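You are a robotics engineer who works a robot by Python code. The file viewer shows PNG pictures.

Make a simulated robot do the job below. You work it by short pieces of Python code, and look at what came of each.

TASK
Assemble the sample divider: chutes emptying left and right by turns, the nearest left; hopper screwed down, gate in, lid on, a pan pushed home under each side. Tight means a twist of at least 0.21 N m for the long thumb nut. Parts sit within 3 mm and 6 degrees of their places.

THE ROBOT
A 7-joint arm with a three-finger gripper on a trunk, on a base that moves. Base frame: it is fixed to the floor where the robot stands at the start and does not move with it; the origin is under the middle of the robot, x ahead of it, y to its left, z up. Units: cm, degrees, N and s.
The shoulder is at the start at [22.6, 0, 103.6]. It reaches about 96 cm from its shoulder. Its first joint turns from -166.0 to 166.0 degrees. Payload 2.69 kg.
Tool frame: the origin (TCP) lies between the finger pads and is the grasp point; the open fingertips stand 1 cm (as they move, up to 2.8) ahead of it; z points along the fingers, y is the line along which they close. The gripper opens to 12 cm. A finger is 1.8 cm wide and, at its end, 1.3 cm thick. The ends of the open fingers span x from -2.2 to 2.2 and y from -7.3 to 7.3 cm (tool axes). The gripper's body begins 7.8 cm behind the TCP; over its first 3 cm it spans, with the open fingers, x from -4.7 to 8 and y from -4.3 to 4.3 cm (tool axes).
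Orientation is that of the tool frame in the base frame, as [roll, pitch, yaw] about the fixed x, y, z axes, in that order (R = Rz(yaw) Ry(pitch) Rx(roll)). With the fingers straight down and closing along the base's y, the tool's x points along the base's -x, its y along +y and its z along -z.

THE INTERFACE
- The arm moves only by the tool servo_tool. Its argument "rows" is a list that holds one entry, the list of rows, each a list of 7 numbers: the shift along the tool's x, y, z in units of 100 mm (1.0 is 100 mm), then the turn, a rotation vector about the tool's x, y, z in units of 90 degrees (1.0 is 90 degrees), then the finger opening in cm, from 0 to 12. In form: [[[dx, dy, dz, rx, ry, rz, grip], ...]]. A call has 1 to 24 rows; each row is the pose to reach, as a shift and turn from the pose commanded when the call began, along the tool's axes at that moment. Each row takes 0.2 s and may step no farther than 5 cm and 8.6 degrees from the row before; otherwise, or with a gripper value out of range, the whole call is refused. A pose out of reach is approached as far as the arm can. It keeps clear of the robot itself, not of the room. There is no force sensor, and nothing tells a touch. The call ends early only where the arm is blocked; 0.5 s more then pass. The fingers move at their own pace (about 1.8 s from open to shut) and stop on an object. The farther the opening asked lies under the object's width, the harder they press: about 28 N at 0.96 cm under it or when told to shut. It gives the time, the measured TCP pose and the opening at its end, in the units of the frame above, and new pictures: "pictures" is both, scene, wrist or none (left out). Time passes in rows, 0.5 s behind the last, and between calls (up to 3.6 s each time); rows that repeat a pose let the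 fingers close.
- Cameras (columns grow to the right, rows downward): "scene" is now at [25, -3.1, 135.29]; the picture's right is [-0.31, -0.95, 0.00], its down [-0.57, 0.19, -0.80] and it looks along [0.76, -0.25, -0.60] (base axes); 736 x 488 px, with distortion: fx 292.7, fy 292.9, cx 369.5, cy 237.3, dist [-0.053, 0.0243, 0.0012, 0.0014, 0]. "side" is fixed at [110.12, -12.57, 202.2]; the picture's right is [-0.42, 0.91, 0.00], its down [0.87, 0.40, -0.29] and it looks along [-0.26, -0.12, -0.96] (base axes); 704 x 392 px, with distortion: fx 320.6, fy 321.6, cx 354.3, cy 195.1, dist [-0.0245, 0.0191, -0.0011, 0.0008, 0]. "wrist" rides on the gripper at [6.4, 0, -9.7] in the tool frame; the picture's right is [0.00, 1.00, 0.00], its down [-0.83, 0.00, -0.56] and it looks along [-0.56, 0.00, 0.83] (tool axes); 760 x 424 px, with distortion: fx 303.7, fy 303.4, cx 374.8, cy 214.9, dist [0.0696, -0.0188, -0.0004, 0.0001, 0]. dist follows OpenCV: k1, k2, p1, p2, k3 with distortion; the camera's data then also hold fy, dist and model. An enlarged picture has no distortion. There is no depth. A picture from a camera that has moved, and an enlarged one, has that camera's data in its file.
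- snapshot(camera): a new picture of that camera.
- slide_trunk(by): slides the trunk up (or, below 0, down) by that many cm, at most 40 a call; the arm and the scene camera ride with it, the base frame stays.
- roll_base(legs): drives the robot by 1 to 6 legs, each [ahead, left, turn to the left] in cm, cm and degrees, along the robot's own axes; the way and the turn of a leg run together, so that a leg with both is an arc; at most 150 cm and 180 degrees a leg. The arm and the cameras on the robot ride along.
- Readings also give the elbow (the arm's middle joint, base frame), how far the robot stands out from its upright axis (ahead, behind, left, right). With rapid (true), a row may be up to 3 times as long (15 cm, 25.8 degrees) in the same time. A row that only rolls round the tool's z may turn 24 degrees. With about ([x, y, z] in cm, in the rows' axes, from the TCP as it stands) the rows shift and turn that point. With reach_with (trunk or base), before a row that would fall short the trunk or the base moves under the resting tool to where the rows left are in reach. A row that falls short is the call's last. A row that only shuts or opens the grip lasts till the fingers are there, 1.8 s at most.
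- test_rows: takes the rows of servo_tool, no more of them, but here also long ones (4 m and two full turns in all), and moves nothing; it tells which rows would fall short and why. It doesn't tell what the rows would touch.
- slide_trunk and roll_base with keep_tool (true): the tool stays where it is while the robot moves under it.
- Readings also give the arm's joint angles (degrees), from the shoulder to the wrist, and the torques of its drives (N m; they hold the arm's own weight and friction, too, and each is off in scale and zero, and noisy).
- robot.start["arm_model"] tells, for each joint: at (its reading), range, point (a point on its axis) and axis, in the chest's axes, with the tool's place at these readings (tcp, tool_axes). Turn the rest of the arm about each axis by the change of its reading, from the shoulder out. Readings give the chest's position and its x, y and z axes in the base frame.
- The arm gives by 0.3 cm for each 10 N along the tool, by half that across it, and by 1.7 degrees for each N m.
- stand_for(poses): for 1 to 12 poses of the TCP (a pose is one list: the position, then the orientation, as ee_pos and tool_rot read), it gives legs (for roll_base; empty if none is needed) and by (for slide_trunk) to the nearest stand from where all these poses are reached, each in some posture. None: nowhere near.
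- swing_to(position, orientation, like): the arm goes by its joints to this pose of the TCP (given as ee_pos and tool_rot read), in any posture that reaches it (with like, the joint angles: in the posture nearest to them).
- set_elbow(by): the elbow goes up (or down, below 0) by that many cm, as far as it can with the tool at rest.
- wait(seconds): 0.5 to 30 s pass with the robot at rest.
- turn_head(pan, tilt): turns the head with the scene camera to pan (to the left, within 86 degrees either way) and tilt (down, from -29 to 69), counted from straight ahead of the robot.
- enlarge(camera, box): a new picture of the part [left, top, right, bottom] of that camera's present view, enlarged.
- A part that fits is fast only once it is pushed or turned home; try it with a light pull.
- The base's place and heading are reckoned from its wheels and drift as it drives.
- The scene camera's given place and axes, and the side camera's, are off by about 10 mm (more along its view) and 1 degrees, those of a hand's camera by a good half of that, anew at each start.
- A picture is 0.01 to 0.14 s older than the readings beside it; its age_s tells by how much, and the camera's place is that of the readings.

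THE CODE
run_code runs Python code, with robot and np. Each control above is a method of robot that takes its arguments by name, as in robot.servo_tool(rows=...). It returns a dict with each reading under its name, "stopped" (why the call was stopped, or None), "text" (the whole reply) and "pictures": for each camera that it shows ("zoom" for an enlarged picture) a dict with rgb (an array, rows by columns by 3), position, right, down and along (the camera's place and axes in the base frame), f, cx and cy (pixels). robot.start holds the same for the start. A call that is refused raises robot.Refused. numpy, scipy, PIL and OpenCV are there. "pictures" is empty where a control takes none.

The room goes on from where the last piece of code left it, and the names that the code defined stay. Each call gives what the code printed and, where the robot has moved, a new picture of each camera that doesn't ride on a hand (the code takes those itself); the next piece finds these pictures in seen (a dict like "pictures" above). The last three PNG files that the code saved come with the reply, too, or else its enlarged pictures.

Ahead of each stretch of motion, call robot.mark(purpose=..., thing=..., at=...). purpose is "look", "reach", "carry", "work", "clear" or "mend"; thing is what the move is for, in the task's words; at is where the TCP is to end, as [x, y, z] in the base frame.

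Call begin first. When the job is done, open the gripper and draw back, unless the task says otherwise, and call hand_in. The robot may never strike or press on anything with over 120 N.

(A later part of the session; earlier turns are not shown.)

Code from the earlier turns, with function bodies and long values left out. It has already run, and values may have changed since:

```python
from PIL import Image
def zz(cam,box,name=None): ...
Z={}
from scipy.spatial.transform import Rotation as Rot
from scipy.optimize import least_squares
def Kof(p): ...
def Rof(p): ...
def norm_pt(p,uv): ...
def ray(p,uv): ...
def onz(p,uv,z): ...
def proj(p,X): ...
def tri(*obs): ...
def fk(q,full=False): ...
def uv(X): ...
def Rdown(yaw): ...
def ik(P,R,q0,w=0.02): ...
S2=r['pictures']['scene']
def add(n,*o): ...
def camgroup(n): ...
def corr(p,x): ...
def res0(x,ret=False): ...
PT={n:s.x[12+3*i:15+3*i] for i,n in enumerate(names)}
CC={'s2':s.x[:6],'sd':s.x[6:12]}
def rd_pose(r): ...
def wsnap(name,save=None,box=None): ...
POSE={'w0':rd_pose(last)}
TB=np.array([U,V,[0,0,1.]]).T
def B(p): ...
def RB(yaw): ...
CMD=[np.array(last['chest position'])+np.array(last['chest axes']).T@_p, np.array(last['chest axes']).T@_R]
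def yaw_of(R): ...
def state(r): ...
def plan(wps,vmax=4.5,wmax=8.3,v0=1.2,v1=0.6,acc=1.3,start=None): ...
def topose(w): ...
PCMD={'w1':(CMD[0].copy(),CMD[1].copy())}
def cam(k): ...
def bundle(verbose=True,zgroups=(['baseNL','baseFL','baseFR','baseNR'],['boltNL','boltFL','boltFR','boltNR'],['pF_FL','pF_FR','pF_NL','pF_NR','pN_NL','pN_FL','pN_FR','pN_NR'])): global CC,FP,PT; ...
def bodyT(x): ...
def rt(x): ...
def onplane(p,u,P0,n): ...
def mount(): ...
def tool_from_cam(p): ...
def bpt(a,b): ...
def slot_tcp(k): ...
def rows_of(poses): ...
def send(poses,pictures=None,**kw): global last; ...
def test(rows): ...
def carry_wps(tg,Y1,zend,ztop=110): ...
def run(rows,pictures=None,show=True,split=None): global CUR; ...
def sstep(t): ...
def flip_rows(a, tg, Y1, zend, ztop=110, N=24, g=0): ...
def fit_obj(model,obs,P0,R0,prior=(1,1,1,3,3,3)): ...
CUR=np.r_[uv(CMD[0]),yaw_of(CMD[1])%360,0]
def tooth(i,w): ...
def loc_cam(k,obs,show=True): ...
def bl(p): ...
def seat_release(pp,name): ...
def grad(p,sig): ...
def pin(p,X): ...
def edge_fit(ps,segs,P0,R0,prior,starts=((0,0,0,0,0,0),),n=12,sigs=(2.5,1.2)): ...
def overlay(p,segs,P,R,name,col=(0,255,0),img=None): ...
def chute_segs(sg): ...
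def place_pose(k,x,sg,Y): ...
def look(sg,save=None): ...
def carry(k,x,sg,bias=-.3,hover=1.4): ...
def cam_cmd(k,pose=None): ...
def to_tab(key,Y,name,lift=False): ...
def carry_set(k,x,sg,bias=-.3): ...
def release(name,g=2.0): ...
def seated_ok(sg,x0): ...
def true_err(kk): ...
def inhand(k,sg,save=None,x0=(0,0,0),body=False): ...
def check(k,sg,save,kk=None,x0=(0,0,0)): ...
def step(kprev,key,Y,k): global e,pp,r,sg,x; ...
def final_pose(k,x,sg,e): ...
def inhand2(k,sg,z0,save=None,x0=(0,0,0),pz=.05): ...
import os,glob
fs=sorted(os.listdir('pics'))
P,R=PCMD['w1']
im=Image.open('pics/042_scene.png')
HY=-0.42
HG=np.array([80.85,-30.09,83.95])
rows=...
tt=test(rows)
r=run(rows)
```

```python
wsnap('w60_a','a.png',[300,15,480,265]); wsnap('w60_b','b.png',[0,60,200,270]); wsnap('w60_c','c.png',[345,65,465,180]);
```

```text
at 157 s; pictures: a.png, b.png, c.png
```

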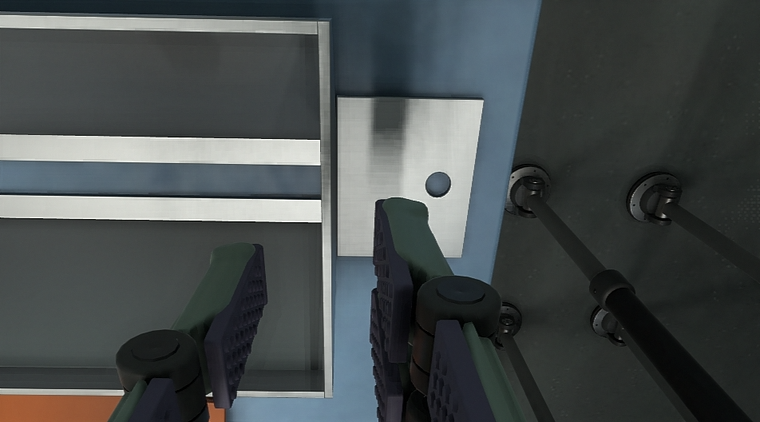

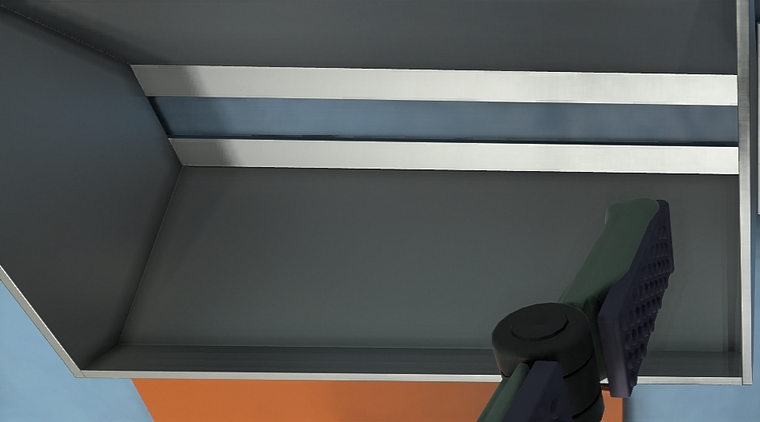

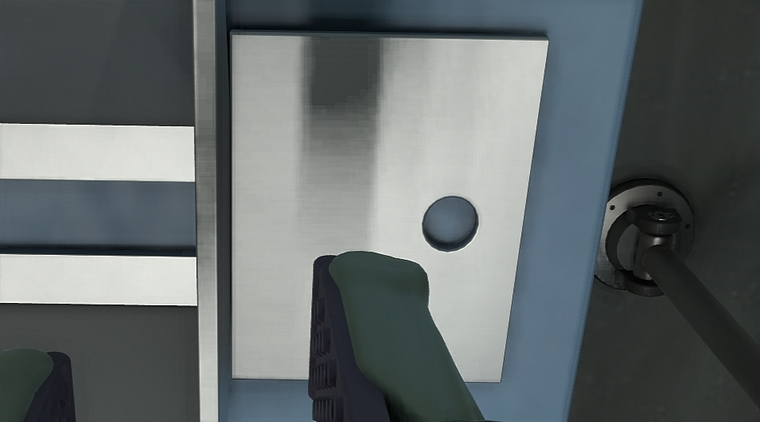

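```python
add('hopNR','w60_a',(330,22)); add('hopNL','w60_a',(332,397)); add('hopFL','w60_b',(76,376)); add('hopHoleN','w60_c',(450,223))
add('flNR','w60_c',(548,39)); add('flNL','w60_c',(500,382)); add('flR2','w60_c',(231,35)); add('flL2','w60_c',(233,378))
add('lidK','w60_full',(176,309)); add('lidNL','w60_full',(298,337)); add('lidFL','w60_full',(89,325),'w0_hop',(542,402),'sd_chutes',(118,147))
bundle(False)
for n in PT:
    if n[:3] in('hop','lid') or n[:2]=='fl': print(n,uv(PT[n]))
e=true_err('w60_a'); P,R=tool_from_cam(cam('w60_a')); print('tool',uv(P),yaw_of(R))
zr=PT['hopNL'][2]; zf=PT['hopHoleN'][2]
print('wall',[uv(onz(cam('w60_c'),u,zr)) for u in [(194,10),(215,10),(200,410),(218,410)]])
print('hole',[uv(onz(cam('w60_c'),u,zf)) for u in [(422,224),(479,222),(451,195),(449,251)]])
print('ledges',[uv(onz(cam('w60_b'),u,zf)) for u in [(131,66),(146,96),(168,138),(183,165),(737,75),(737,105),(738,146),(738,174)]])
```

```text
w [ 0.79  0.01 -0.57  0.07  0.66 -0.54] +- [0.03 0.05 0.12 0.08 0.08 0.09]
s1 [-0.5   0.18 -0.56  0.78 -0.45 -0.57] +- [0.49 0.48 0.32 0.36 0.39 0.31]
s2 [-0.27 -0.13 -0.1   0.52 -0.44 -0.62] +- [0.11 0.13 0.14 0.09 0.1  0.08]
sd [-0.43  0.35  0.13 -0.31 -0.14  0.63] +- [0.38 0.35 0.24 0.16 0.18 0.11]
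w0 [-0.04 -0.01  0.    0.06 -0.02 -0.  ] +- [0.06 0.05 0.05 0.08 0.07 0.07]
w1 [ 0.01  0.03 -0.09 -0.01 -0.01  0.06] +- [0.05 0.05 0.06 0.07 0.07 0.07]
w2 [-0.01 -0.12 -0.    0.   -0.01 -0.03] +- [0.05 0.07 0.04 0.07 0.07 0.07]
w3 [ 0.04  0.04  0.   -0.01  0.03 -0.02] +- [0.06 0.06 0.05 0.08 0.08 0.08]
w4 [ 0.05 -0.03  0.04 -0.01  0.04  0.01] +- [0.06 0.06 0.07 0.07 0.08 0.08]
w60 [-0.01  0.02  0.01 -0.02 -0.    0.  ] +- [0.05 0.06 0.05 0.08 0.07 0.08]
rms px 0.627834903095607 fingers [ 0.   -0.    0.    0.14  0.01] [-1.3  0.7 -0.2  1.3 -3.6 -0.9 -0.  -0.9  0.1 -0.1  0.7 -0.8  0.3 -0.1 -0.3  1.   1.3 -0.5 -0.3  1.2  1.7 -0.8]
hopHoleN [ 76.49 -30.1   77.95]
hopNL [ 80.75 -24.16  84.52]
hopNR [ 80.65 -36.11  84.54]
hopFR [101.15 -36.17  84.48]
hopFL [101.28 -24.37  84.55]
flNL [ 75.14 -26.78  77.93]
flNR [ 75.09 -33.35  77.92]
lidNR [ 86.69 -18.68  78.54]
lidNL [88.3  -6.68 78.47]
lidK [ 97.7  -14.08  80.6 ]
lidFR [107.34 -21.53  78.49]
hopSR [ 80.65 -36.2   83.17]
hopSL [ 80.77 -24.18  83.11]
flL2 [ 80.67 -26.87  78.  ]
flR2 [ 80.65 -33.39  78.03]
lidFL [108.71  -9.42  78.63]
tool err cam [0.13 0.   0.15] reading [-0.04 -0.04  0.15] fk [ 0.06 -0.01  0.22] -> [ 0.05 -0.01  0.18]
tool [ 80.98 -30.09  89.15] -90.42701895442806
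wall [array([ 80.93, -34.67,  84.52]), array([ 80.68, -34.68,  84.52]), array([ 80.98, -29.36,  84.52]), array([ 80.72, -29.36,  84.52])]
hole [array([ 77.03, -30.08,  77.95]), array([ 75.95, -30.13,  77.95]), array([ 76.53, -30.63,  77.95]), array([ 76.46, -29.56,  77.95])]
ledges [array([101.07, -31.94,  77.95]), array([101.1 , -30.98,  77.95]), array([101.11, -29.56,  77.95]), array([101.09, -28.59,  77.95]), array([ 81.34, -31.83,  77.95]), array([ 81.37, -30.85,  77.95]), array([ 81.37, -29.44,  77.95]), array([ 81.4 , -28.41,  77.95])]
at 157 s; pictures: none, as the robot has not moved
```

```python
HG=np.array([80.78,-30.13,83.8]); Yh=270-.4
rows=plan([(*HG,Yh,2.2)],v0=.6,vmax=1.8,v1=.4); rows=np.vstack([rows,np.r_[rows[-1][:4],0]])
r=run(rows); wsnap('w61_full','a.png'); wsnap('w61_c',None,[345,65,505,200]); PCMD['w61']=(CMD[0].copy(),CMD[1].copy())
assert r['width']<.6
robot.mark(purpose='carry',thing='hopper',at=bl([86.56,9.26,100.9]))
r=run(plan([(HG[0],HG[1],HG[2]+3,Yh,0)],v0=.3,vmax=1,v1=.4))
wsnap('w62_full','b.png'); Z['s2_h3']=zz('scene',[570,250,736,460],'c.png')
```

```text
t 160.0 uvz [ 80.77 -30.35  83.95] yaw -90.6 err [-0.01 -0.22  0.15] [-0.2  0.1 -0.2] w 0.33 stop None
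   q [3.7, 101.8, 92.1, 112.7, 79.8, 83.2, -25.1] elbow [ 93.03   3.88 110.76] tq [-0.26, 17.38, -11.55, -2.3, 0.0, -0.12, -0.06] chest [48.15, -9.53, 103.71]
t 161.2 uvz [ 80.56 -30.09  87.08] yaw -90.5 err [-0.22  0.04  0.28] [-0.4  0.1 -0.1] w 0.33 stop None
   q [3.1, 103.9, 88.9, 112.1, 76.6, 85.4, -24.4] elbow [ 92.82   4.12 112.26] tq [0.35, 17.11, -11.9, -3.42, 0.23, 0.18, 0.04] chest [48.16, -9.54, 103.71]
at 161 s; pictures: scene, side, a.png, b.png, c.png
```

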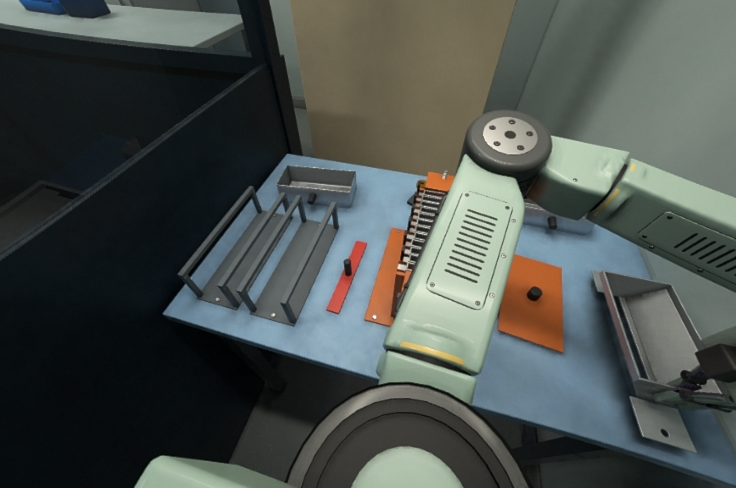

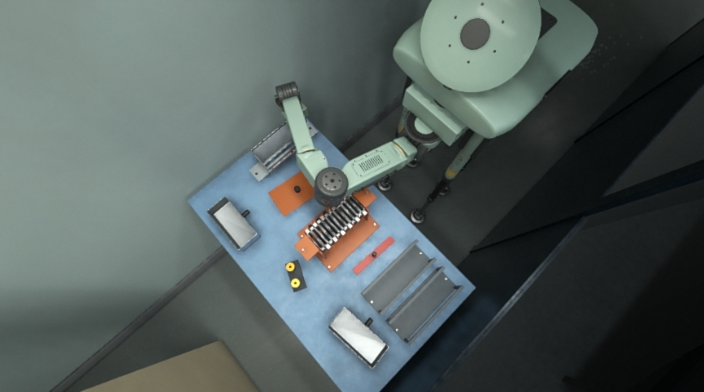

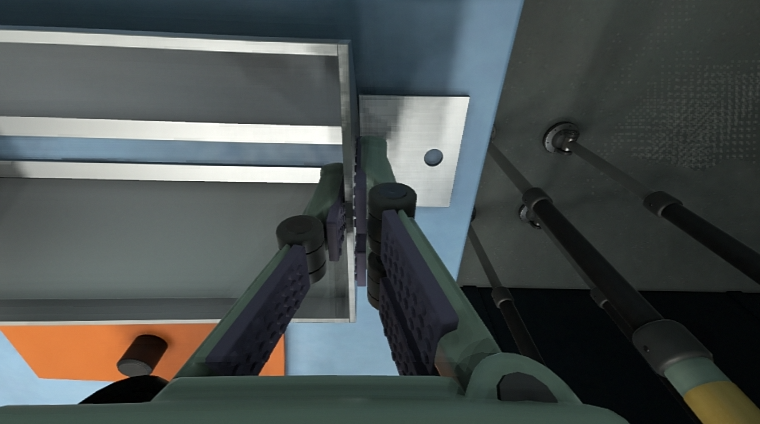

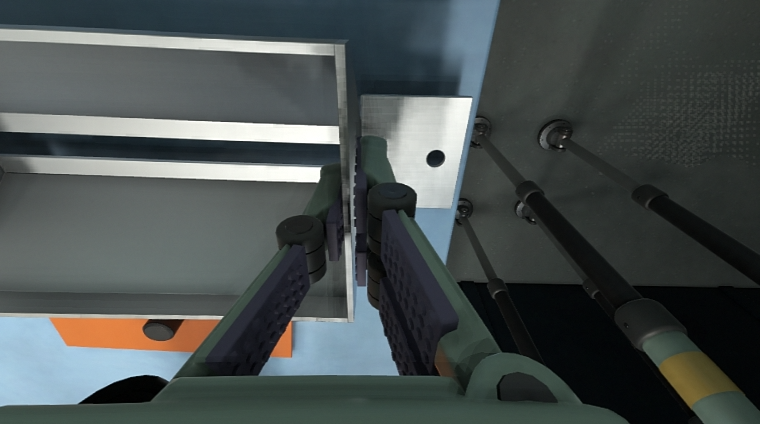

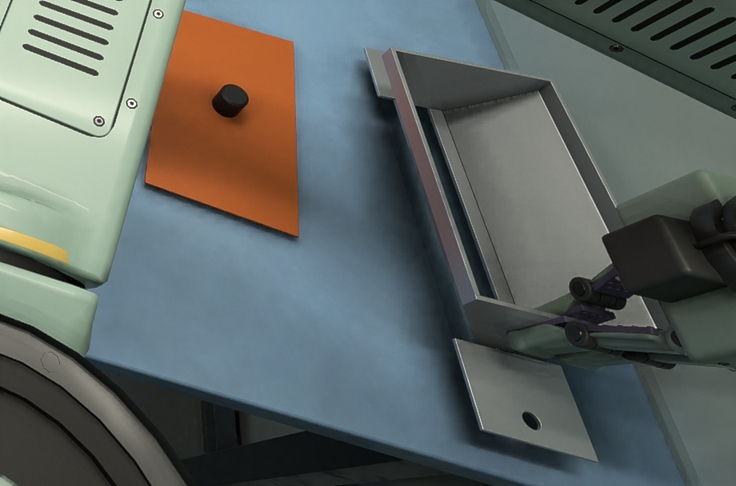

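```python
HM=dict(NL=(-10.28,5.98,6.58),NR=(-10.28,-5.98,6.58),FL=(10.28,5.92,6.58),FR=(10.28,-5.92,6.58),hN=(-14.5,0,0),hF=(14.5,0,0),flNL=(-15.88,3.29,0),flNR=(-15.88,-3.29,0),flL2=(-10.33,3.27,0),flR2=(-10.33,-3.27,0),flFL=(15.88,3.29,0),flFR=(15.88,-3.29,0))
def eul(R): return Rot.from_matrix(TB.T@R).as_euler('xyz',degrees=True)
H0=(B([90.99,-30.21,77.95]),TB@Rot.from_euler('z',-.45,degrees=True).as_matrix())
ob=[('s2_h3',n,u) for n,u in dict(FL=(391,49),FR=(551,80),NL=(477,298),flNL=(480,429),flNR=(598,460),hN=(532,421),flL2=(454,338),flFL=(365,47)).items()]
obw=[('w62_full',n,u) for n,u in dict(NR=(345,44),NL=(353,322),flR2=(361,95),flNR=(471,98),hN=(436,158),flNL=(452,208)).items()]
Z['sd_h3']=zz('side',[240,115,330,195],'a.png')
for o in (ob,obw,ob+obw):
    Ph,Rh,x,rs=fit_obj(HM,o,H0[0]+[0,0,2],H0[1],(3,3,3,10,10,10)); print(uv(Ph),eul(Rh),'holes',uv(Ph+Rh@HM['hN']),uv(Ph+Rh@HM['hF']),rs)
wsnap('w62_a','b.png',[280,20,500,340]);
```

```text
[ 91.04 -30.41  80.33] [-0.15  1.88 -0.46] holes [ 76.54 -30.29  80.81] [105.53 -30.53  79.86] [[0.5, -0.8], [0.2, -0.5], [-0.5, 0.4], [2.2, -0.4], [-0.2, 0.9], [-1.4, -0.9], [0.5, 0.2], [-0.5, 1.5]]
[ 90.92 -30.16  80.68] [ 0.11  1.78 -0.58] holes [ 76.43 -30.01  81.13] [105.42 -30.31  80.23] [[-0.2, -0.0], [0.4, -0.2], [0.4, 0.4], [0.9, -0.9], [-0.7, 0.4], [-1.4, 0.3]]
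[ 90.9  -30.16  80.62] [ 0.11  2.02 -0.59] holes [ 76.41 -30.01  81.13] [105.39 -30.31  80.11] [[0.4, -2.1], [0.4, -1.1], [-0.4, -0.3], [1.7, -0.0], [-0.1, 1.8], [-1.6, -0.5], [-0.1, 0.0], [-1.0, 0.6], [-0.2, -0.1], [0.3, -0.5], [0.9, 0.3], [1.4, -0.9], [-0.3, 0.4], [-1.0, 0.4]]
at 161 s; pictures: a.png, b.png
```

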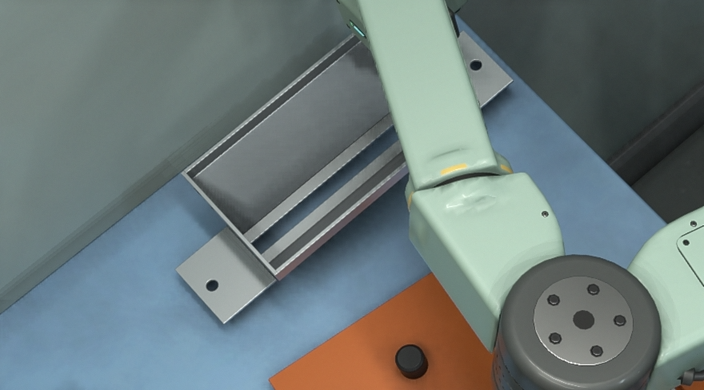

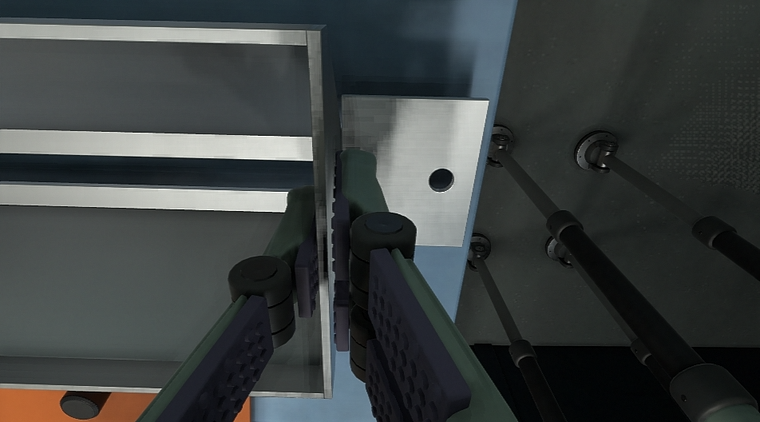

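```python
def plan(wps,vmax=4.5,wmax=8.3,v0=1.2,v1=0.6,acc=1.3,start=None,tilt=None):
    """wps: (u,v,z,yaw,grip[,blend[,vcap]]); tilt: optional list of (ru,rv) per waypoint. Rows: (u,v,z,yaw,grip,ru,rv)."""
    s0=np.array(start if start is not None else CUR,float); s0=np.r_[s0,np.zeros(7-len(s0))]
    P=[s0]+[np.r_[np.array(w[:5],float),s0[5:] if tilt is None else tilt[i]] for i,w in enumerate(wps)]
    bl_=[0]+[w[5] if len(w)>5 else 0 for w in wps]; cap=[vmax]+[w[6] if len(w)>6 else vmax for w in wps]
    def L(a,b): return max(np.linalg.norm((a-b)[:3]),np.linalg.norm((a-b)[[3,5,6]])*vmax/wmax,1e-6)
    pts=[P[0]];caps=[cap[1]]
    for i in range(1,len(P)):
        if i<len(P)-1 and bl_[i]>0:
            l0,l1=np.linalg.norm((P[i]-P[i-1])[:3]),np.linalg.norm((P[i+1]-P[i])[:3])
            a=P[i]+(P[i-1]-P[i])*min(.5,bl_[i]/max(l0,1e-6)); b=P[i]+(P[i+1]-P[i])*min(.5,bl_[i]/max(l1,1e-6))
            seg=[pts[-1]+(a-pts[-1])*t for t in np.linspace(0,1,60)[1:]]; pts+=seg; caps+=[cap[i]]*len(seg)
            seg=[(1-t)**2*a+2*t*(1-t)*P[i]+t*t*b for t in np.linspace(0,1,40)[1:]]; pts+=seg; caps+=[max(cap[i],cap[i+1])]*len(seg)
        else:
            seg=[pts[-1]+(P[i]-pts[-1])*t for t in np.linspace(0,1,100)[1:]]; pts+=seg; caps+=[cap[i]]*len(seg)
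    pts=np.array(pts); ds=np.array([L(a,b) for a,b in zip(pts[1:],pts[:-1])])
    v=np.array(caps,float); v[0]=min(v[0],v0); v[-1]=min(v[-1],v1)
    for i in range(1,len(v)): v[i]=min(v[i],np.sqrt(v[i-1]**2+2*acc*ds[i-1]))
    for i in range(len(v)-2,-1,-1): v[i]=min(v[i],np.sqrt(v[i+1]**2+2*acc*ds[i]))
    t=np.r_[0,np.cumsum(ds/((v[1:]+v[:-1])/2))]; N=int(np.ceil(t[-1]))
    tt=np.linspace(0,t[-1],N+1)[1:]
    return np.array([np.interp(tt,t,pts[:,k]) for k in range(7)]).T
def topose(w):
    T=Rot.from_rotvec([w[5],w[6],0],degrees=True).as_matrix() if len(w)>5 else np.eye(3)
    return (B(w[:3]),TB@T@Rdown(w[3]),float(np.clip(w[4],0,12)))
def torow(P,R,g,Yref):
    s=least_squares(lambda y:Rot.from_matrix(topose([0,0,0,y[0],0,y[1],y[2]])[1]@R.T).as_rotvec(),[Yref,0,0],xtol=1e-12,ftol=1e-12,gtol=1e-12)
    return np.r_[uv(P),s.x[0],g,s.x[1:]]
def grip_row(row,g): w=np.array(row,float).copy(); w[4]=g; return w
def target_for(Pobj,Robj,Pdes,Rdes,g=0):
    """command that takes an object now at (Pobj,Robj) to (Pdes,Rdes)"""
    D=Rdes@Robj.T; return torow(Pdes+D@(CMD[0]-Pobj),D@CMD[1],g,CUR[3]+Rot.from_matrix(D).as_rotvec(degrees=True)[2])
SN,SF=uv(PT['studN']),uv(PT['studF']); HC=(SN+SF)/2; HYW=np.degrees(np.arctan2(SF[1]-SN[1],SF[0]-SN[0])); print(SN,SF,HC,HYW)
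HR=TB@Rot.from_euler('z',HYW,degrees=True).as_matrix()
w=target_for(Ph-B([.05,0,.2]),Rh,B([HC[0],HC[1],97.6]),HR); print(w)
rows=plan([(81,-29,94,Yh,0,4),(85,-9,w[2]+1.2,w[3],0,7),(w[0],w[1],w[2]+1.2,w[3],0,.8),(*w[:5],0,.8)],tilt=[w[5:]*.4,w[5:],w[5:],w[5:]],vmax=3.5,v0=.6,v1=.3,acc=.7)
print(rows); tt=test(rows); print(tt); assert 'every row' in tt
robot.mark(purpose='carry',thing='hopper',at=bl(w-np.r_[0,0,2.6,0,0,0,0]))
r=run(rows); POSE['w63']=rd_pose(r)
wsnap('w63_a','a.png',[280,20,500,340]); Z['s2_h4']=zz('scene',[370,250,480,335],'b.png'); Z['sd_h4']=zz('side',[285,215,350,280],'c.png')
```

```text
[82.22  9.28 96.62] [111.25   9.01  96.56] [96.74  9.15 96.59] -0.5371764614799237
[ 86.45   9.18 103.62 269.66   0.    -0.12  -2.02]
[[ 80.81 -29.98  87.73 269.6    0.    -0.01  -0.1 ]
 [ 80.86 -29.73  89.35 269.6    0.    -0.02  -0.29]
 [ 80.95 -29.27  91.63 269.6    0.    -0.03  -0.54]
 [ 81.25 -27.75  94.2  269.6    0.    -0.05  -0.83]
 [ 81.81 -24.96  96.18 269.61   0.    -0.07  -1.05]
 [ 82.41 -21.95  97.82 269.62   0.    -0.08  -1.23]
 [ 83.01 -18.93  99.45 269.63   0.    -0.09  -1.42]
 [ 83.62 -15.91 101.09 269.64   0.    -0.1   -1.6 ]
 [ 84.21 -12.84 102.62 269.65   0.    -0.11  -1.77]
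 [ 84.72  -9.59 103.78 269.65   0.    -0.12  -1.9 ]
 [ 85.15  -6.21 104.52 269.66   0.    -0.12  -1.98]
 [ 85.5   -2.76 104.81 269.66   0.    -0.12  -2.02]
 [ 85.77   0.72 104.82 269.66   0.    -0.12  -2.02]
 [ 86.03   3.94 104.82 269.66   0.    -0.12  -2.02]
 [ 86.23   6.49 104.82 269.66   0.    -0.12  -2.02]
 [ 86.38   8.34 104.82 269.66   0.    -0.12  -2.02]
 [ 86.45   9.18 104.24 269.66   0.    -0.12  -2.02]
 [ 86.45   9.18 103.62 269.66   0.    -0.12  -2.02]]
every row is in reach
t 165.2 uvz [ 86.18   9.23 103.71] yaw -90.4 err [-0.27  0.05  0.09] [-0.09  0.02 -0.06] w 0.33 stop None
   q [-71.1, 106.0, 51.9, 131.4, 53.5, 104.3, 19.7] elbow [ 71.99  40.75 116.  ] tq [0.54, 11.77, -9.02, -6.46, 0.42, -0.2, -0.06] chest [48.17, -9.54, 103.68]
at 165 s; pictures: scene, side, a.png, b.png, c.png
```

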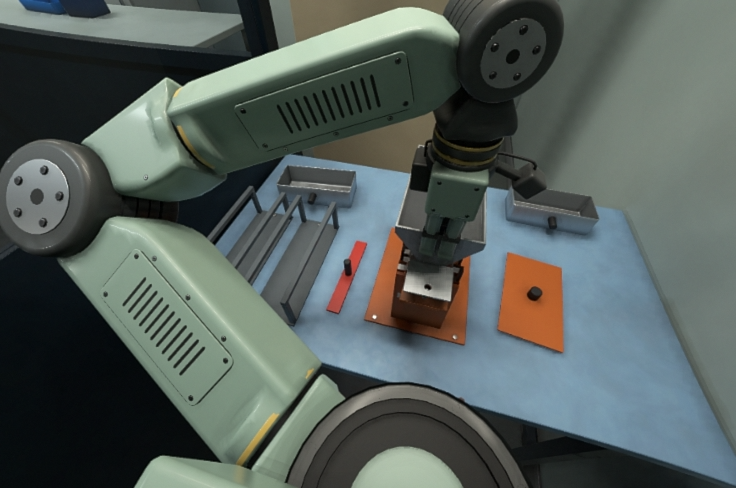

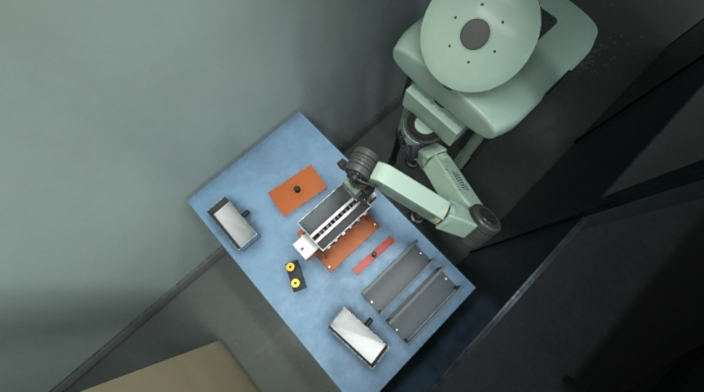

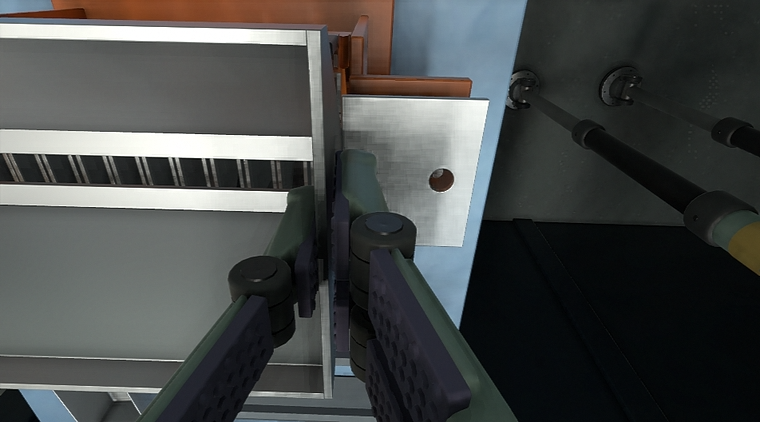

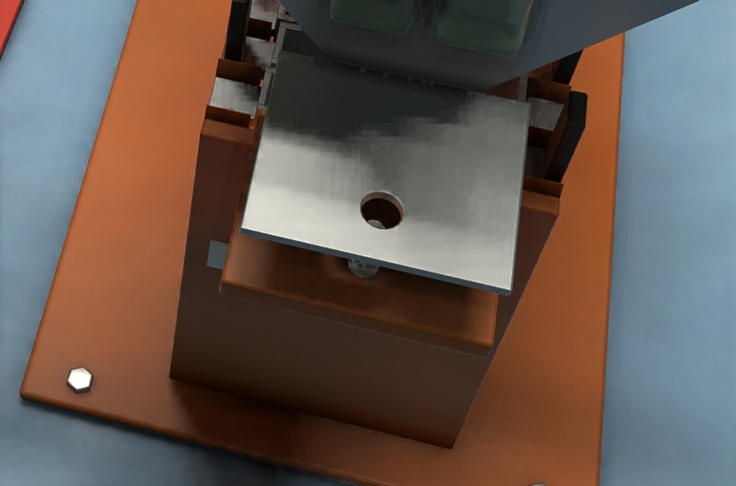

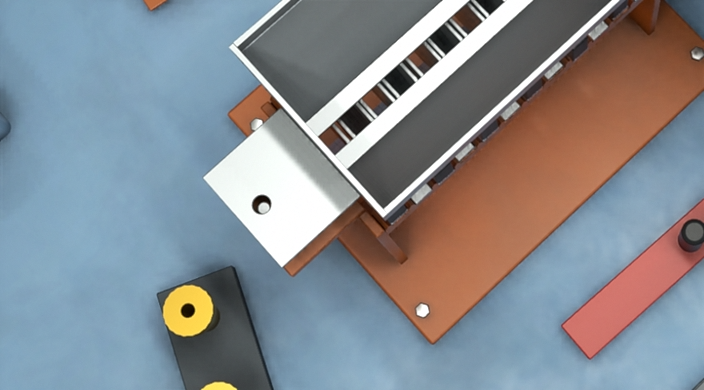

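```python
ob=[('sd_h4',n,u) for n,u in dict(flFR=(204,178),flFL=(282,267),FR=(229,46),FL=(384,218),hF=(261.5,204)).items()]+[('s2_h4',n,u) for n,u in dict(flNL=(241,229),flNR=(512,291),hN=(382,210),flR2=(529,103)).items()]
obw=[('w63_a',n,u) for n,u in dict(NR=(321,30),NL=(331,398),flR2=(342,97),flNR=(490,100),hN=(441.5,180),flNL=(463,246)).items()]
for o in (ob,obw,ob+obw):
    Ph,Rh,x,rs=fit_obj(HM,o,B([HC[0],HC[1],97.6]),HR,(3,3,3,10,10,10)); print(uv(Ph),eul(Rh),'holes-studs',uv(Ph+Rh@HM['hN'])-SN,uv(Ph+Rh@HM['hF'])-SF,rs)
print(proj(cam('sd_h4'),PT['studF']),proj(cam('sd_h4'),PT['boltFL']),proj(cam('s2_h4'),PT['studN']),proj(cam('s2_h4'),PT['boltNL']),proj(cam('w63_a'),PT['studN']))
wsnap('w63_b','a.png',[405,135,465,180]); Z['sd_h5']=zz('side',[295,235,325,262],'b.png')
```

```text
[96.58  9.17 97.97] [-0.21 -0.54 -0.3 ] holes-studs [-0.13 -0.04  1.21] [-0.17  0.08  1.55] [[-1.4, -0.6], [0.3, 0.7], [0.9, 1.8], [-1.4, -1.3], [0.3, 0.5], [-1.5, -0.3], [0.4, 0.1], [-0.3, 1.0], [1.0, -0.5]]
[96.74  9.06 97.66] [ 0.13  0.   -0.51] holes-studs [ 0.03 -0.1   1.05] [-0.01 -0.09  1.1 ] [[-0.2, 0.1], [0.4, 0.1], [1.1, -0.7], [-0.5, -0.3], [0.2, 0.0], [-0.9, 0.9]]
[96.71  9.12 97.64] [ 0.34 -0.01 -0.34] holes-studs [-0.01 -0.07  1.02] [-0.04  0.02  1.08] [[-2.0, 1.5], [-0.9, 2.4], [-1.6, 4.5], [-5.0, 0.5], [-0.8, 2.5], [0.1, -1.3], [0.3, 0.2], [0.5, 1.1], [0.4, 1.8], [0.8, 0.5], [1.8, 0.2], [1.8, 0.0], [-0.2, -0.0], [0.8, 0.3], [-0.1, 1.1]]
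[[263.05 209.06]] [[422.47 309.79]] [[373.38 231.2 ]] [[ 80.15 378.65]] [[438.76 172.8 ]]
at 165 s; pictures: a.png, b.png
```

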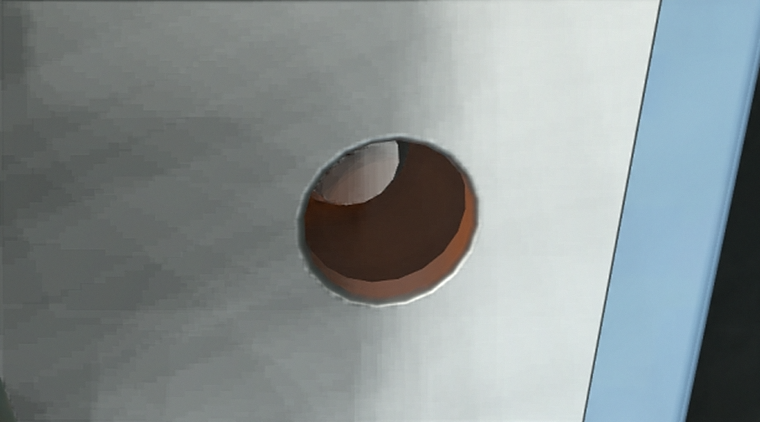

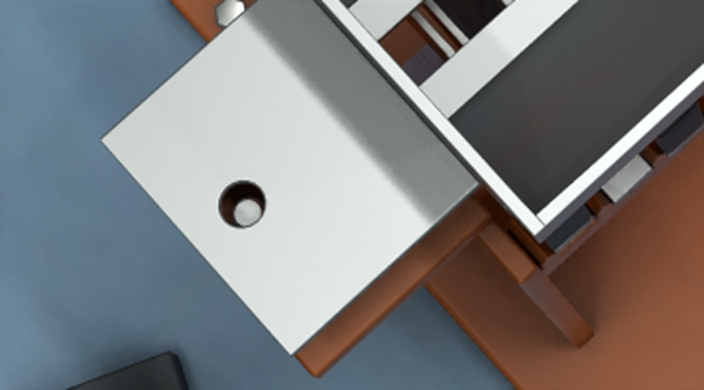

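```python
for zh in (97.65,97.9,98.15):
    print(zh,'far',uv(onz(cam('sd_h5'),(242.5,204),zh)-onz(cam('sd_h5'),(247,211.5),96.57)),'near wrist',uv(onz(cam('w63_b'),(388,221),zh)-onz(cam('w63_b'),(356,167),96.62)),'near scene',uv(onz(cam('s2_h4'),(382,210),zh)-PT['studN']))
```

```text
97.65 far [-0.08  0.02  1.08] near wrist [-0.05 -0.07  1.03] near scene [ 0.01 -0.06  1.03]
97.9 far [-0.09  0.07  1.33] near wrist [-0.   -0.17  1.28] near scene [-0.15 -0.04  1.28]
98.15 far [-0.1   0.12  1.58] near wrist [ 0.04 -0.28  1.53] near scene [-0.3  -0.02  1.53]
at 165 s; pictures: none, as the robot has not moved
```

```python
w=CUR.copy(); w[0]+=.05; w[1]+=.04; w[3]-=.12
rows=plan([(w[0],w[1],w[2]-.4,w[3],0,.1),(w[0],w[1],w[2]-2.68,w[3],0)],vmax=.5,v0=.3,v1=.2)
r=run(rows)
wsnap('w64_a','a.png',[280,20,500,340]); Z['s2_h6']=zz('scene',[370,250,480,335],'b.png'); Z['sd_h6']=zz('side',[285,215,350,280],'c.png')
```

```text
t 166.6 uvz [ 86.33   9.28 101.12] yaw -90.4 err [-0.16  0.06  0.18] [0.01 0.12 0.06] w 0.33 stop None
   q [-71.6, 104.0, 55.3, 134.4, 56.6, 102.2, 19.4] elbow [ 71.93  41.28 114.61] tq [-0.02, 11.34, -8.74, -6.11, 0.54, -0.43, 0.07] chest [48.08, -9.5, 103.79]
at 167 s; pictures: scene, side, a.png, b.png, c.png
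```

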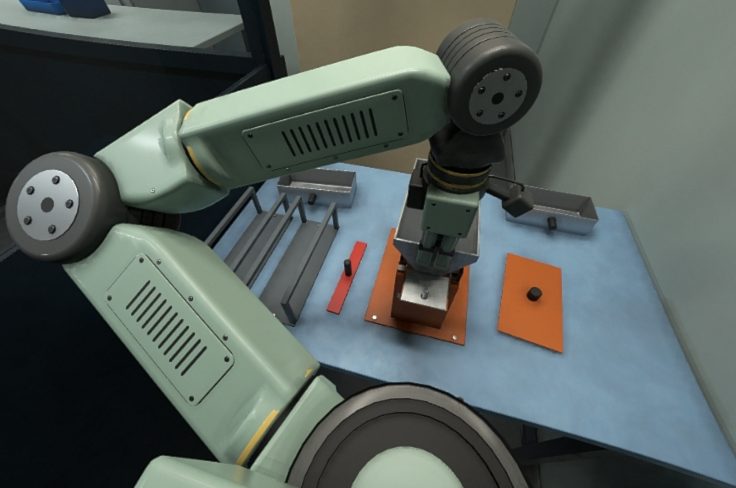

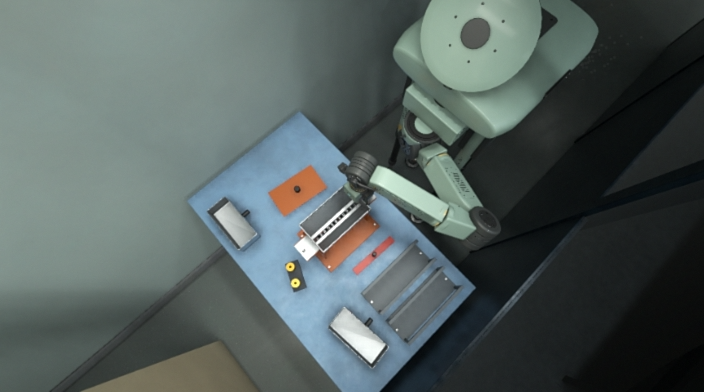

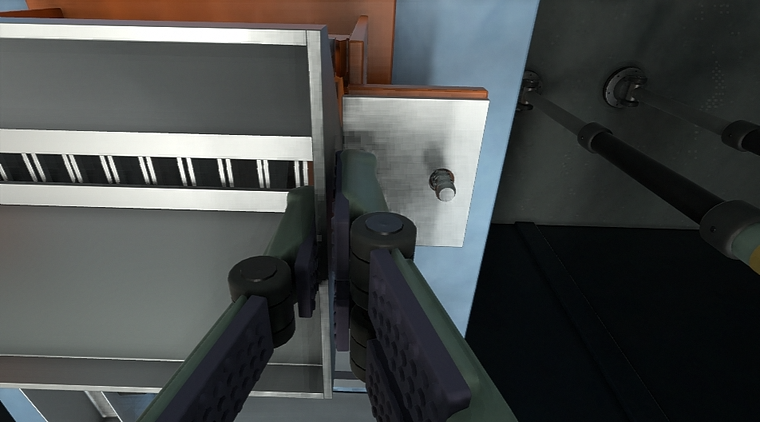

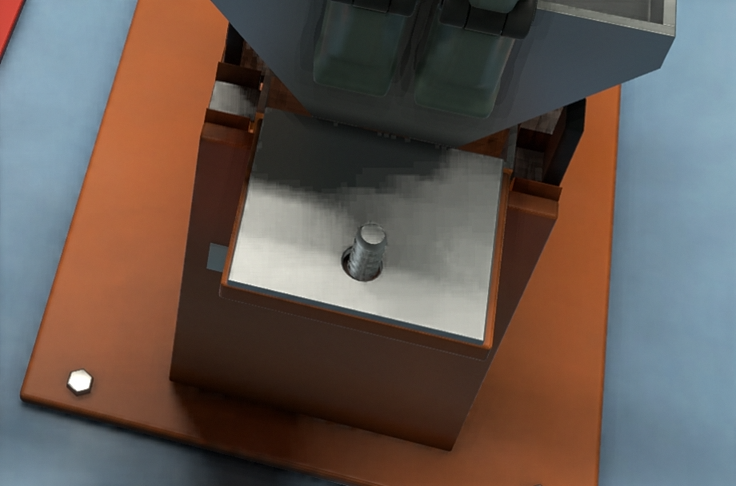

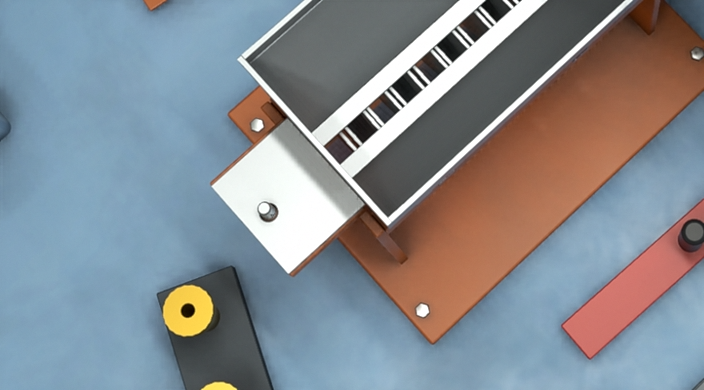

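```python
ob=[('sd_h6',n,u) for n,u in dict(flFR=(211,184),flFL=(288,273),FR=(237,58),FL=(389,227),hF=(268,211)).items()]+[('s2_h6',n,u) for n,u in dict(flNL=(228,283),flNR=(483,340),hN=(362,262),flR2=(503,160)).items()]
obw=[('w64_a',n,u) for n,u in dict(NR=(321,30),NL=(331,398),flR2=(343,97),flNR=(490,100),hN=(441.5,180),flNL=(463,246)).items()]
for o in (ob,ob+obw):
    Ph,Rh,x,rs=fit_obj(HM,o,B([HC[0],HC[1],95]),HR,(3,3,3,10,10,10)); print(uv(Ph),eul(Rh),'holes',uv(Ph+Rh@HM['hN']),uv(Ph+Rh@HM['hF']))
print('platform',uv(PT['pN_NL']),uv(PT['pF_FL']))
Image.fromarray(Z['w7_n']['rgb']).save('a.png'); print(uv(PT['nut1']),uv(PT['nut2']))
```

```text
[96.68  9.2  95.25] [-1.32 -0.45 -0.6 ] holes [82.18  9.35 95.14] [111.18   9.05  95.37]
[96.69  9.19 95.16] [-0.21  0.   -0.63] holes [82.19  9.35 95.17] [111.19   9.03  95.16]
platform [80.86 12.77 94.78] [112.53  12.5   94.79]
[118.92   8.06  84.69] [121.27  13.61  84.63]
at 167 s; pictures: a.png
```

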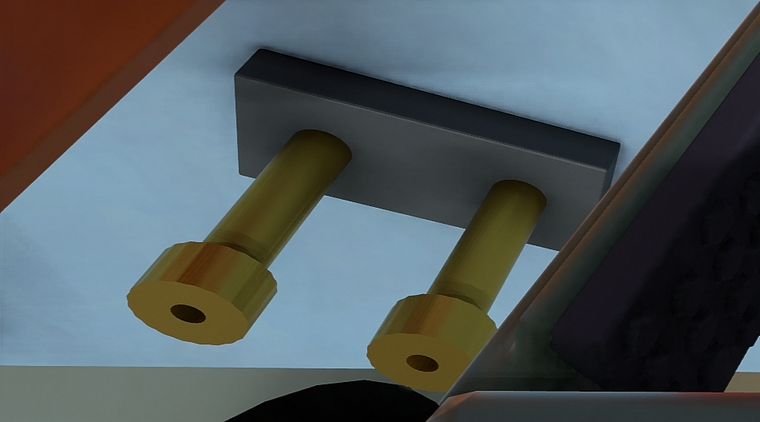

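```python
w=CUR.copy(); w[2]-=.2
r=run(np.array([w,w,grip_row(w,2.4)]))
add('nut1','w7_n',(188,313)); add('nut2','w7_n',(423,363))
CC['w7']=np.zeros(6); p=cam('w7_n')
n1=tri((p,(188,313)),(cam('w1_c'),(190,292)),(cam('sd_nuts'),(276,130)));n2=tri((p,(423,363)),(cam('s2_bfar'),(282,109)),(cam('sd_nuts'),(316,257))); print(uv(n1[0]),n1[1],uv(n2[0]),n2[1])
N1=n1[0]; print('head r',[np.linalg.norm(onz(p,u,N1[2])-N1) for u in [(127,298),(249,330),(215,344),(160,283)]],'bore',[np.linalg.norm(onz(p,u,N1[2])-N1) for u in [(170,311),(206,316)]])
d=(N1-p['position'])*[1,1,0]; d/=np.linalg.norm(d)
for z in (0,1.2,1.4,1.6): print('head lower edge',z,proj(p,N1-d*1.5-[0,0,z]))
for z in (5.4,5.7,6,6.3): print('shaft foot',z,proj(p,N1-d*.8-[0,0,z]),proj(p,N1+np.cross(d,[0,0,1])*.8-[0,0,z]),proj(p,N1-np.cross(d,[0,0,1])*.8-[0,0,z]))
print('holder',uv(tri((p,(234,75)),(cam('w1_c'),(208,175)))[0]),uv(tri((p,(234,75)),(cam('w1_c'),(326,218)))[0]),uv(onz(p,(262,48),77.7)))
Z['s2_h7']=zz('scene',[370,250,480,335],'b.png')
```

```text
t 167.7 uvz [ 86.35   9.23 100.8 ] yaw -90.4 err [-0.15  0.    0.06] [ 0.11 -0.18  0.07] w 2.42 stop None
   q [-71.7, 103.9, 55.4, 134.8, 57.1, 101.9, 19.3] elbow [ 71.63  40.92 114.48] tq [-0.36, 10.98, -7.36, -5.07, 0.03, -0.06, 0.01] chest [48.06, -9.5, 103.79]
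[118.91   8.04  84.6 ] [0.08, 0.07, 0.02] [121.24  13.6   84.61] [0.07, 0.04, 0.04]
head r [np.float64(1.495832860503289), np.float64(1.4819799702343142), np.float64(1.3295238856302234), np.float64(1.4779395356611214)] bore [np.float64(0.46016239052091806), np.float64(0.46173055557778314)]
head lower edge 0 [[208.19 292.02]]
head lower edge 1.2 [[239.82 252.68]]
head lower edge 1.4 [[244.88 246.39]]
head lower edge 1.6 [[249.88 240.17]]
shaft foot 5.4 [[326.17 145.31]] [[290.14 145.79]] [[341.72 169.48]]
shaft foot 5.7 [[332.2  137.81]] [[296.45 138.29]] [[347.53 161.93]]
shaft foot 6 [[338.15 130.42]] [[302.66 130.89]] [[353.25 154.5 ]]
shaft foot 6.3 [[344.   123.13]] [[308.78 123.61]] [[358.88 147.17]]
holder [119.1    4.63  77.72] [115.57   6.77  78.88] [115.64   6.78  77.7 ]
at 168 s; pictures: scene, side, b.png
```

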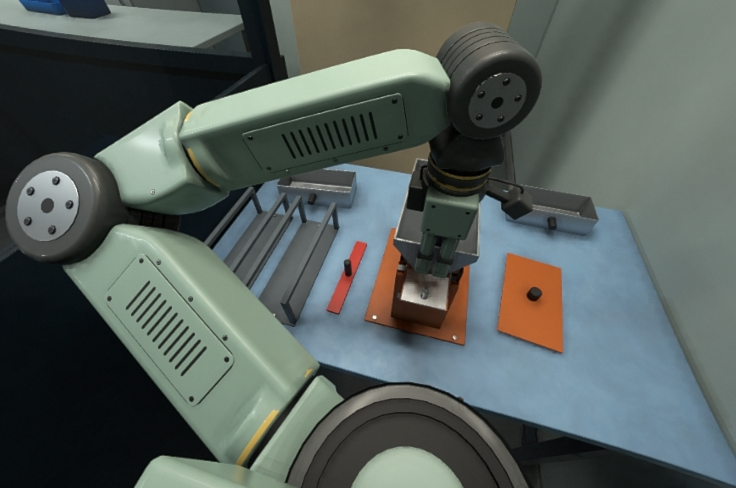

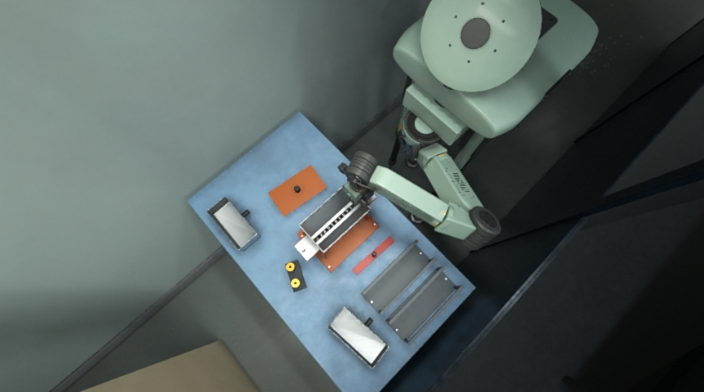

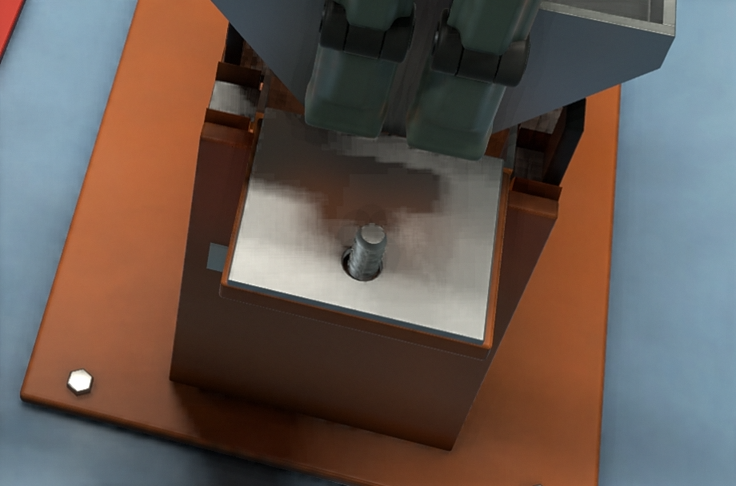

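```python
CH0=np.array([48.1,9.47,103.65])
def arm_at(u,v,z,yaw,q0):
    q,e=ik(np.array([u,v,z])-CH0,Rdown(yaw),q0); pts=fk(q,True)[2]+CH0; return q,e,pts
for q0 in ([-45,95,90,80,85,90,-120],[-45,100,95,80,80,90,-120]):
    for t in ((118.9,8,85.9),(121.25,13.6,85.9)):
        q,e,pts=arm_at(*t,450,q0); a,b=pts[4],pts[5]
        d=(b-a)/np.linalg.norm(b-a); c=np.array([107,15.1,101.6]); f=a+d*((c-a)@d)
        print(q.round(0),round(e,2),'elbow',pts[3],'wrist',b,'axis near corner',f,np.linalg.norm(f-c))
NG=np.array([118.9,8.04,85.95])
up=plan([(CUR[0],CUR[1],106,CUR[3],2.6)],v0=.7,v1=1.5,tilt=[(0,-1)])
N=24; fl=flip_rows(up[-1],NG[:2],450,97,ztop=107,g=4.6); i=np.arange(1,25)
s=sstep(i/19); fl[:,0]=up[-1][0]+(NG[0]-up[-1][0])*s; fl[:,1]=up[-1][1]+(NG[1]-up[-1][1])*s
fl[:,2]=107-(107-103)*sstep((i-18)/6); fl[0,2]=106.7; fl[:,4]=np.minimum(2.6+i*.5,4.6); fl=np.c_[fl,np.zeros(24),-np.clip(1-i/6,0,1)]
dn=plan([(NG[0],NG[1],89.5,450,4.6)],start=fl[-1],v0=.8,v1=.5,vmax=3)
rows=np.vstack([up,fl,dn]); print(rows); print(test(rows))
```

```text
[ -37.   97.   90.   76.   84.   92. -129.] 0.0 elbow [ 88.84  28.06 107.84] wrist [118.9    8.   109.44] axis near corner [108.1   16.84 108.97] 7.653795633335773
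[ -38.   96.   90.   68.   84.   92. -120.] 0.0 elbow [ 88.45  28.75 107.59] wrist [121.25  13.6  109.44] axis near corner [109.73  20.35 108.89] 9.388066203987888
[ -37.  100.   94.   76.   79.   89. -129.] 0.0 elbow [ 88.66  27.86 109.67] wrist [118.9    8.   109.44] axis near corner [108.36  16.47 109.77] 8.399995559976427
[ -38.   99.   94.   68.   80.   89. -120.] 0.0 elbow [ 88.31  28.56 109.2 ] wrist [121.25  13.6  109.44] axis near corner [109.98  20.09 109.58] 9.874811629926324
[[ 86.5    9.22 101.91 269.54   2.44  -0.1   -1.79]
 [ 86.5    9.22 104.11 269.54   2.53  -0.04  -1.37]
 [ 86.5    9.22 106.   269.54   2.6    0.    -1.  ]
 [ 86.76   9.22 106.7  273.72   3.1    0.    -0.83]
 [ 87.5    9.19 107.   282.1    3.6    0.    -0.67]
 [ 88.67   9.15 107.   290.47   4.1    0.    -0.5 ]
 [ 90.2    9.09 107.   298.85   4.6    0.    -0.33]
 [ 92.05   9.02 107.   307.22   4.6    0.    -0.17]
 [ 94.15   8.94 107.   315.59   4.6    0.    -0.  ]
 [ 96.45   8.86 107.   323.97   4.6    0.    -0.  ]
 [ 98.89   8.77 107.   332.34   4.6    0.    -0.  ]
 [101.42   8.68 107.   340.72   4.6    0.    -0.  ]
 [103.98   8.59 107.   349.09   4.6    0.    -0.  ]
 [106.5    8.49 107.   357.47   4.6    0.    -0.  ]
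 [108.95   8.4  107.   365.84   4.6    0.    -0.  ]
 [111.25   8.32 107.   374.21   4.6    0.    -0.  ]
 [113.35   8.24 107.   382.59   4.6    0.    -0.  ]
 [115.2    8.18 107.   390.96   4.6    0.    -0.  ]
 [116.73   8.12 107.   399.34   4.6    0.    -0.  ]
 [117.9    8.08 107.   407.71   4.6    0.    -0.  ]
 [118.64   8.05 107.   416.08   4.6    0.    -0.  ]
 [118.9    8.04 106.7  424.46   4.6    0.    -0.  ]
 [118.9    8.04 105.96 432.83   4.6    0.    -0.  ]
 [118.9    8.04 105.   441.21   4.6    0.    -0.  ]
 [118.9    8.04 104.04 447.49   4.6    0.    -0.  ]
 [118.9    8.04 103.3  450.     4.6    0.    -0.  ]
 [118.9    8.04 103.   450.     4.6    0.    -0.  ]
 [118.9    8.04 101.58 450.     4.6    0.     0.  ]
 [118.9    8.04  98.94 450.     4.6    0.     0.  ]
 [118.9    8.04  95.98 450.     4.6    0.     0.  ]
 [118.9    8.04  93.02 450.     4.6    0.     0.  ]
 [118.9    8.04  90.63 450.     4.6    0.     0.  ]
 [118.9    8.04  89.5  450.     4.6    0.     0.  ]]
every row is in reach
at 168 s; pictures: scene, side
```

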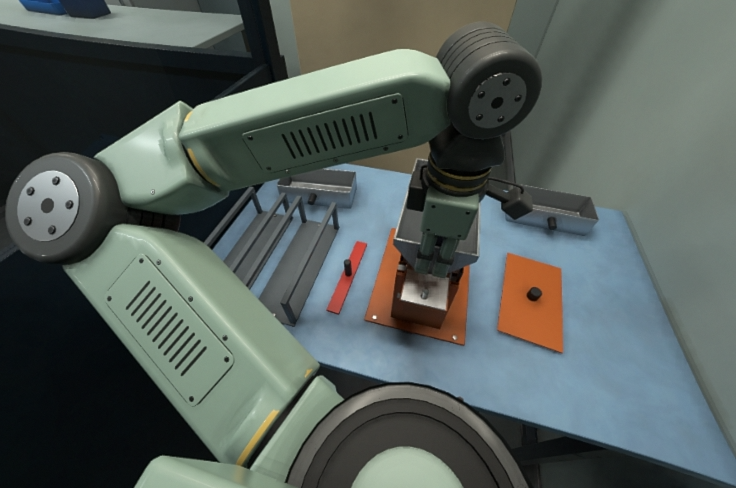

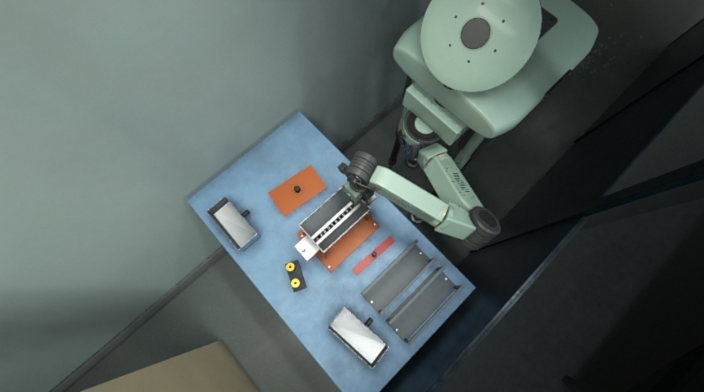

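```python
robot.mark(purpose='reach',thing='long thumb nut',at=bl(NG))
r=run(rows,split=[len(up),len(up)+24]); POSE['w70']=rd_pose(r)
wsnap('w70_full','a.png'); wsnap('w70_a','b.png',[280,20,460,240]); e=true_err('w70_a'); zz('scene',[370,90,560,260],'c.png');
```

```text
t 175.8 uvz [118.87   8.04  89.51] yaw 89.8 err [-0.03 -0.    0.01] [-0.1  0.2 -0.2] w 4.57 stop None
   q [-36.4, 106.9, 97.9, 75.0, 71.4, 87.1, -126.8] elbow [ 87.78  27.2  113.59] tq [0.07, 22.63, -9.67, -3.38, -0.01, -0.09, -0.04] chest [48.11, -9.54, 103.78]
tool err cam [ 0.08 -0.02 -0.01] reading [ 0.02 -0.   -0.03] fk [-0.03  0.06 -0.21] -> [ 0.02  0.02 -0.1 ]
at 176 s; pictures: scene, side, a.png, b.png, c.png
```

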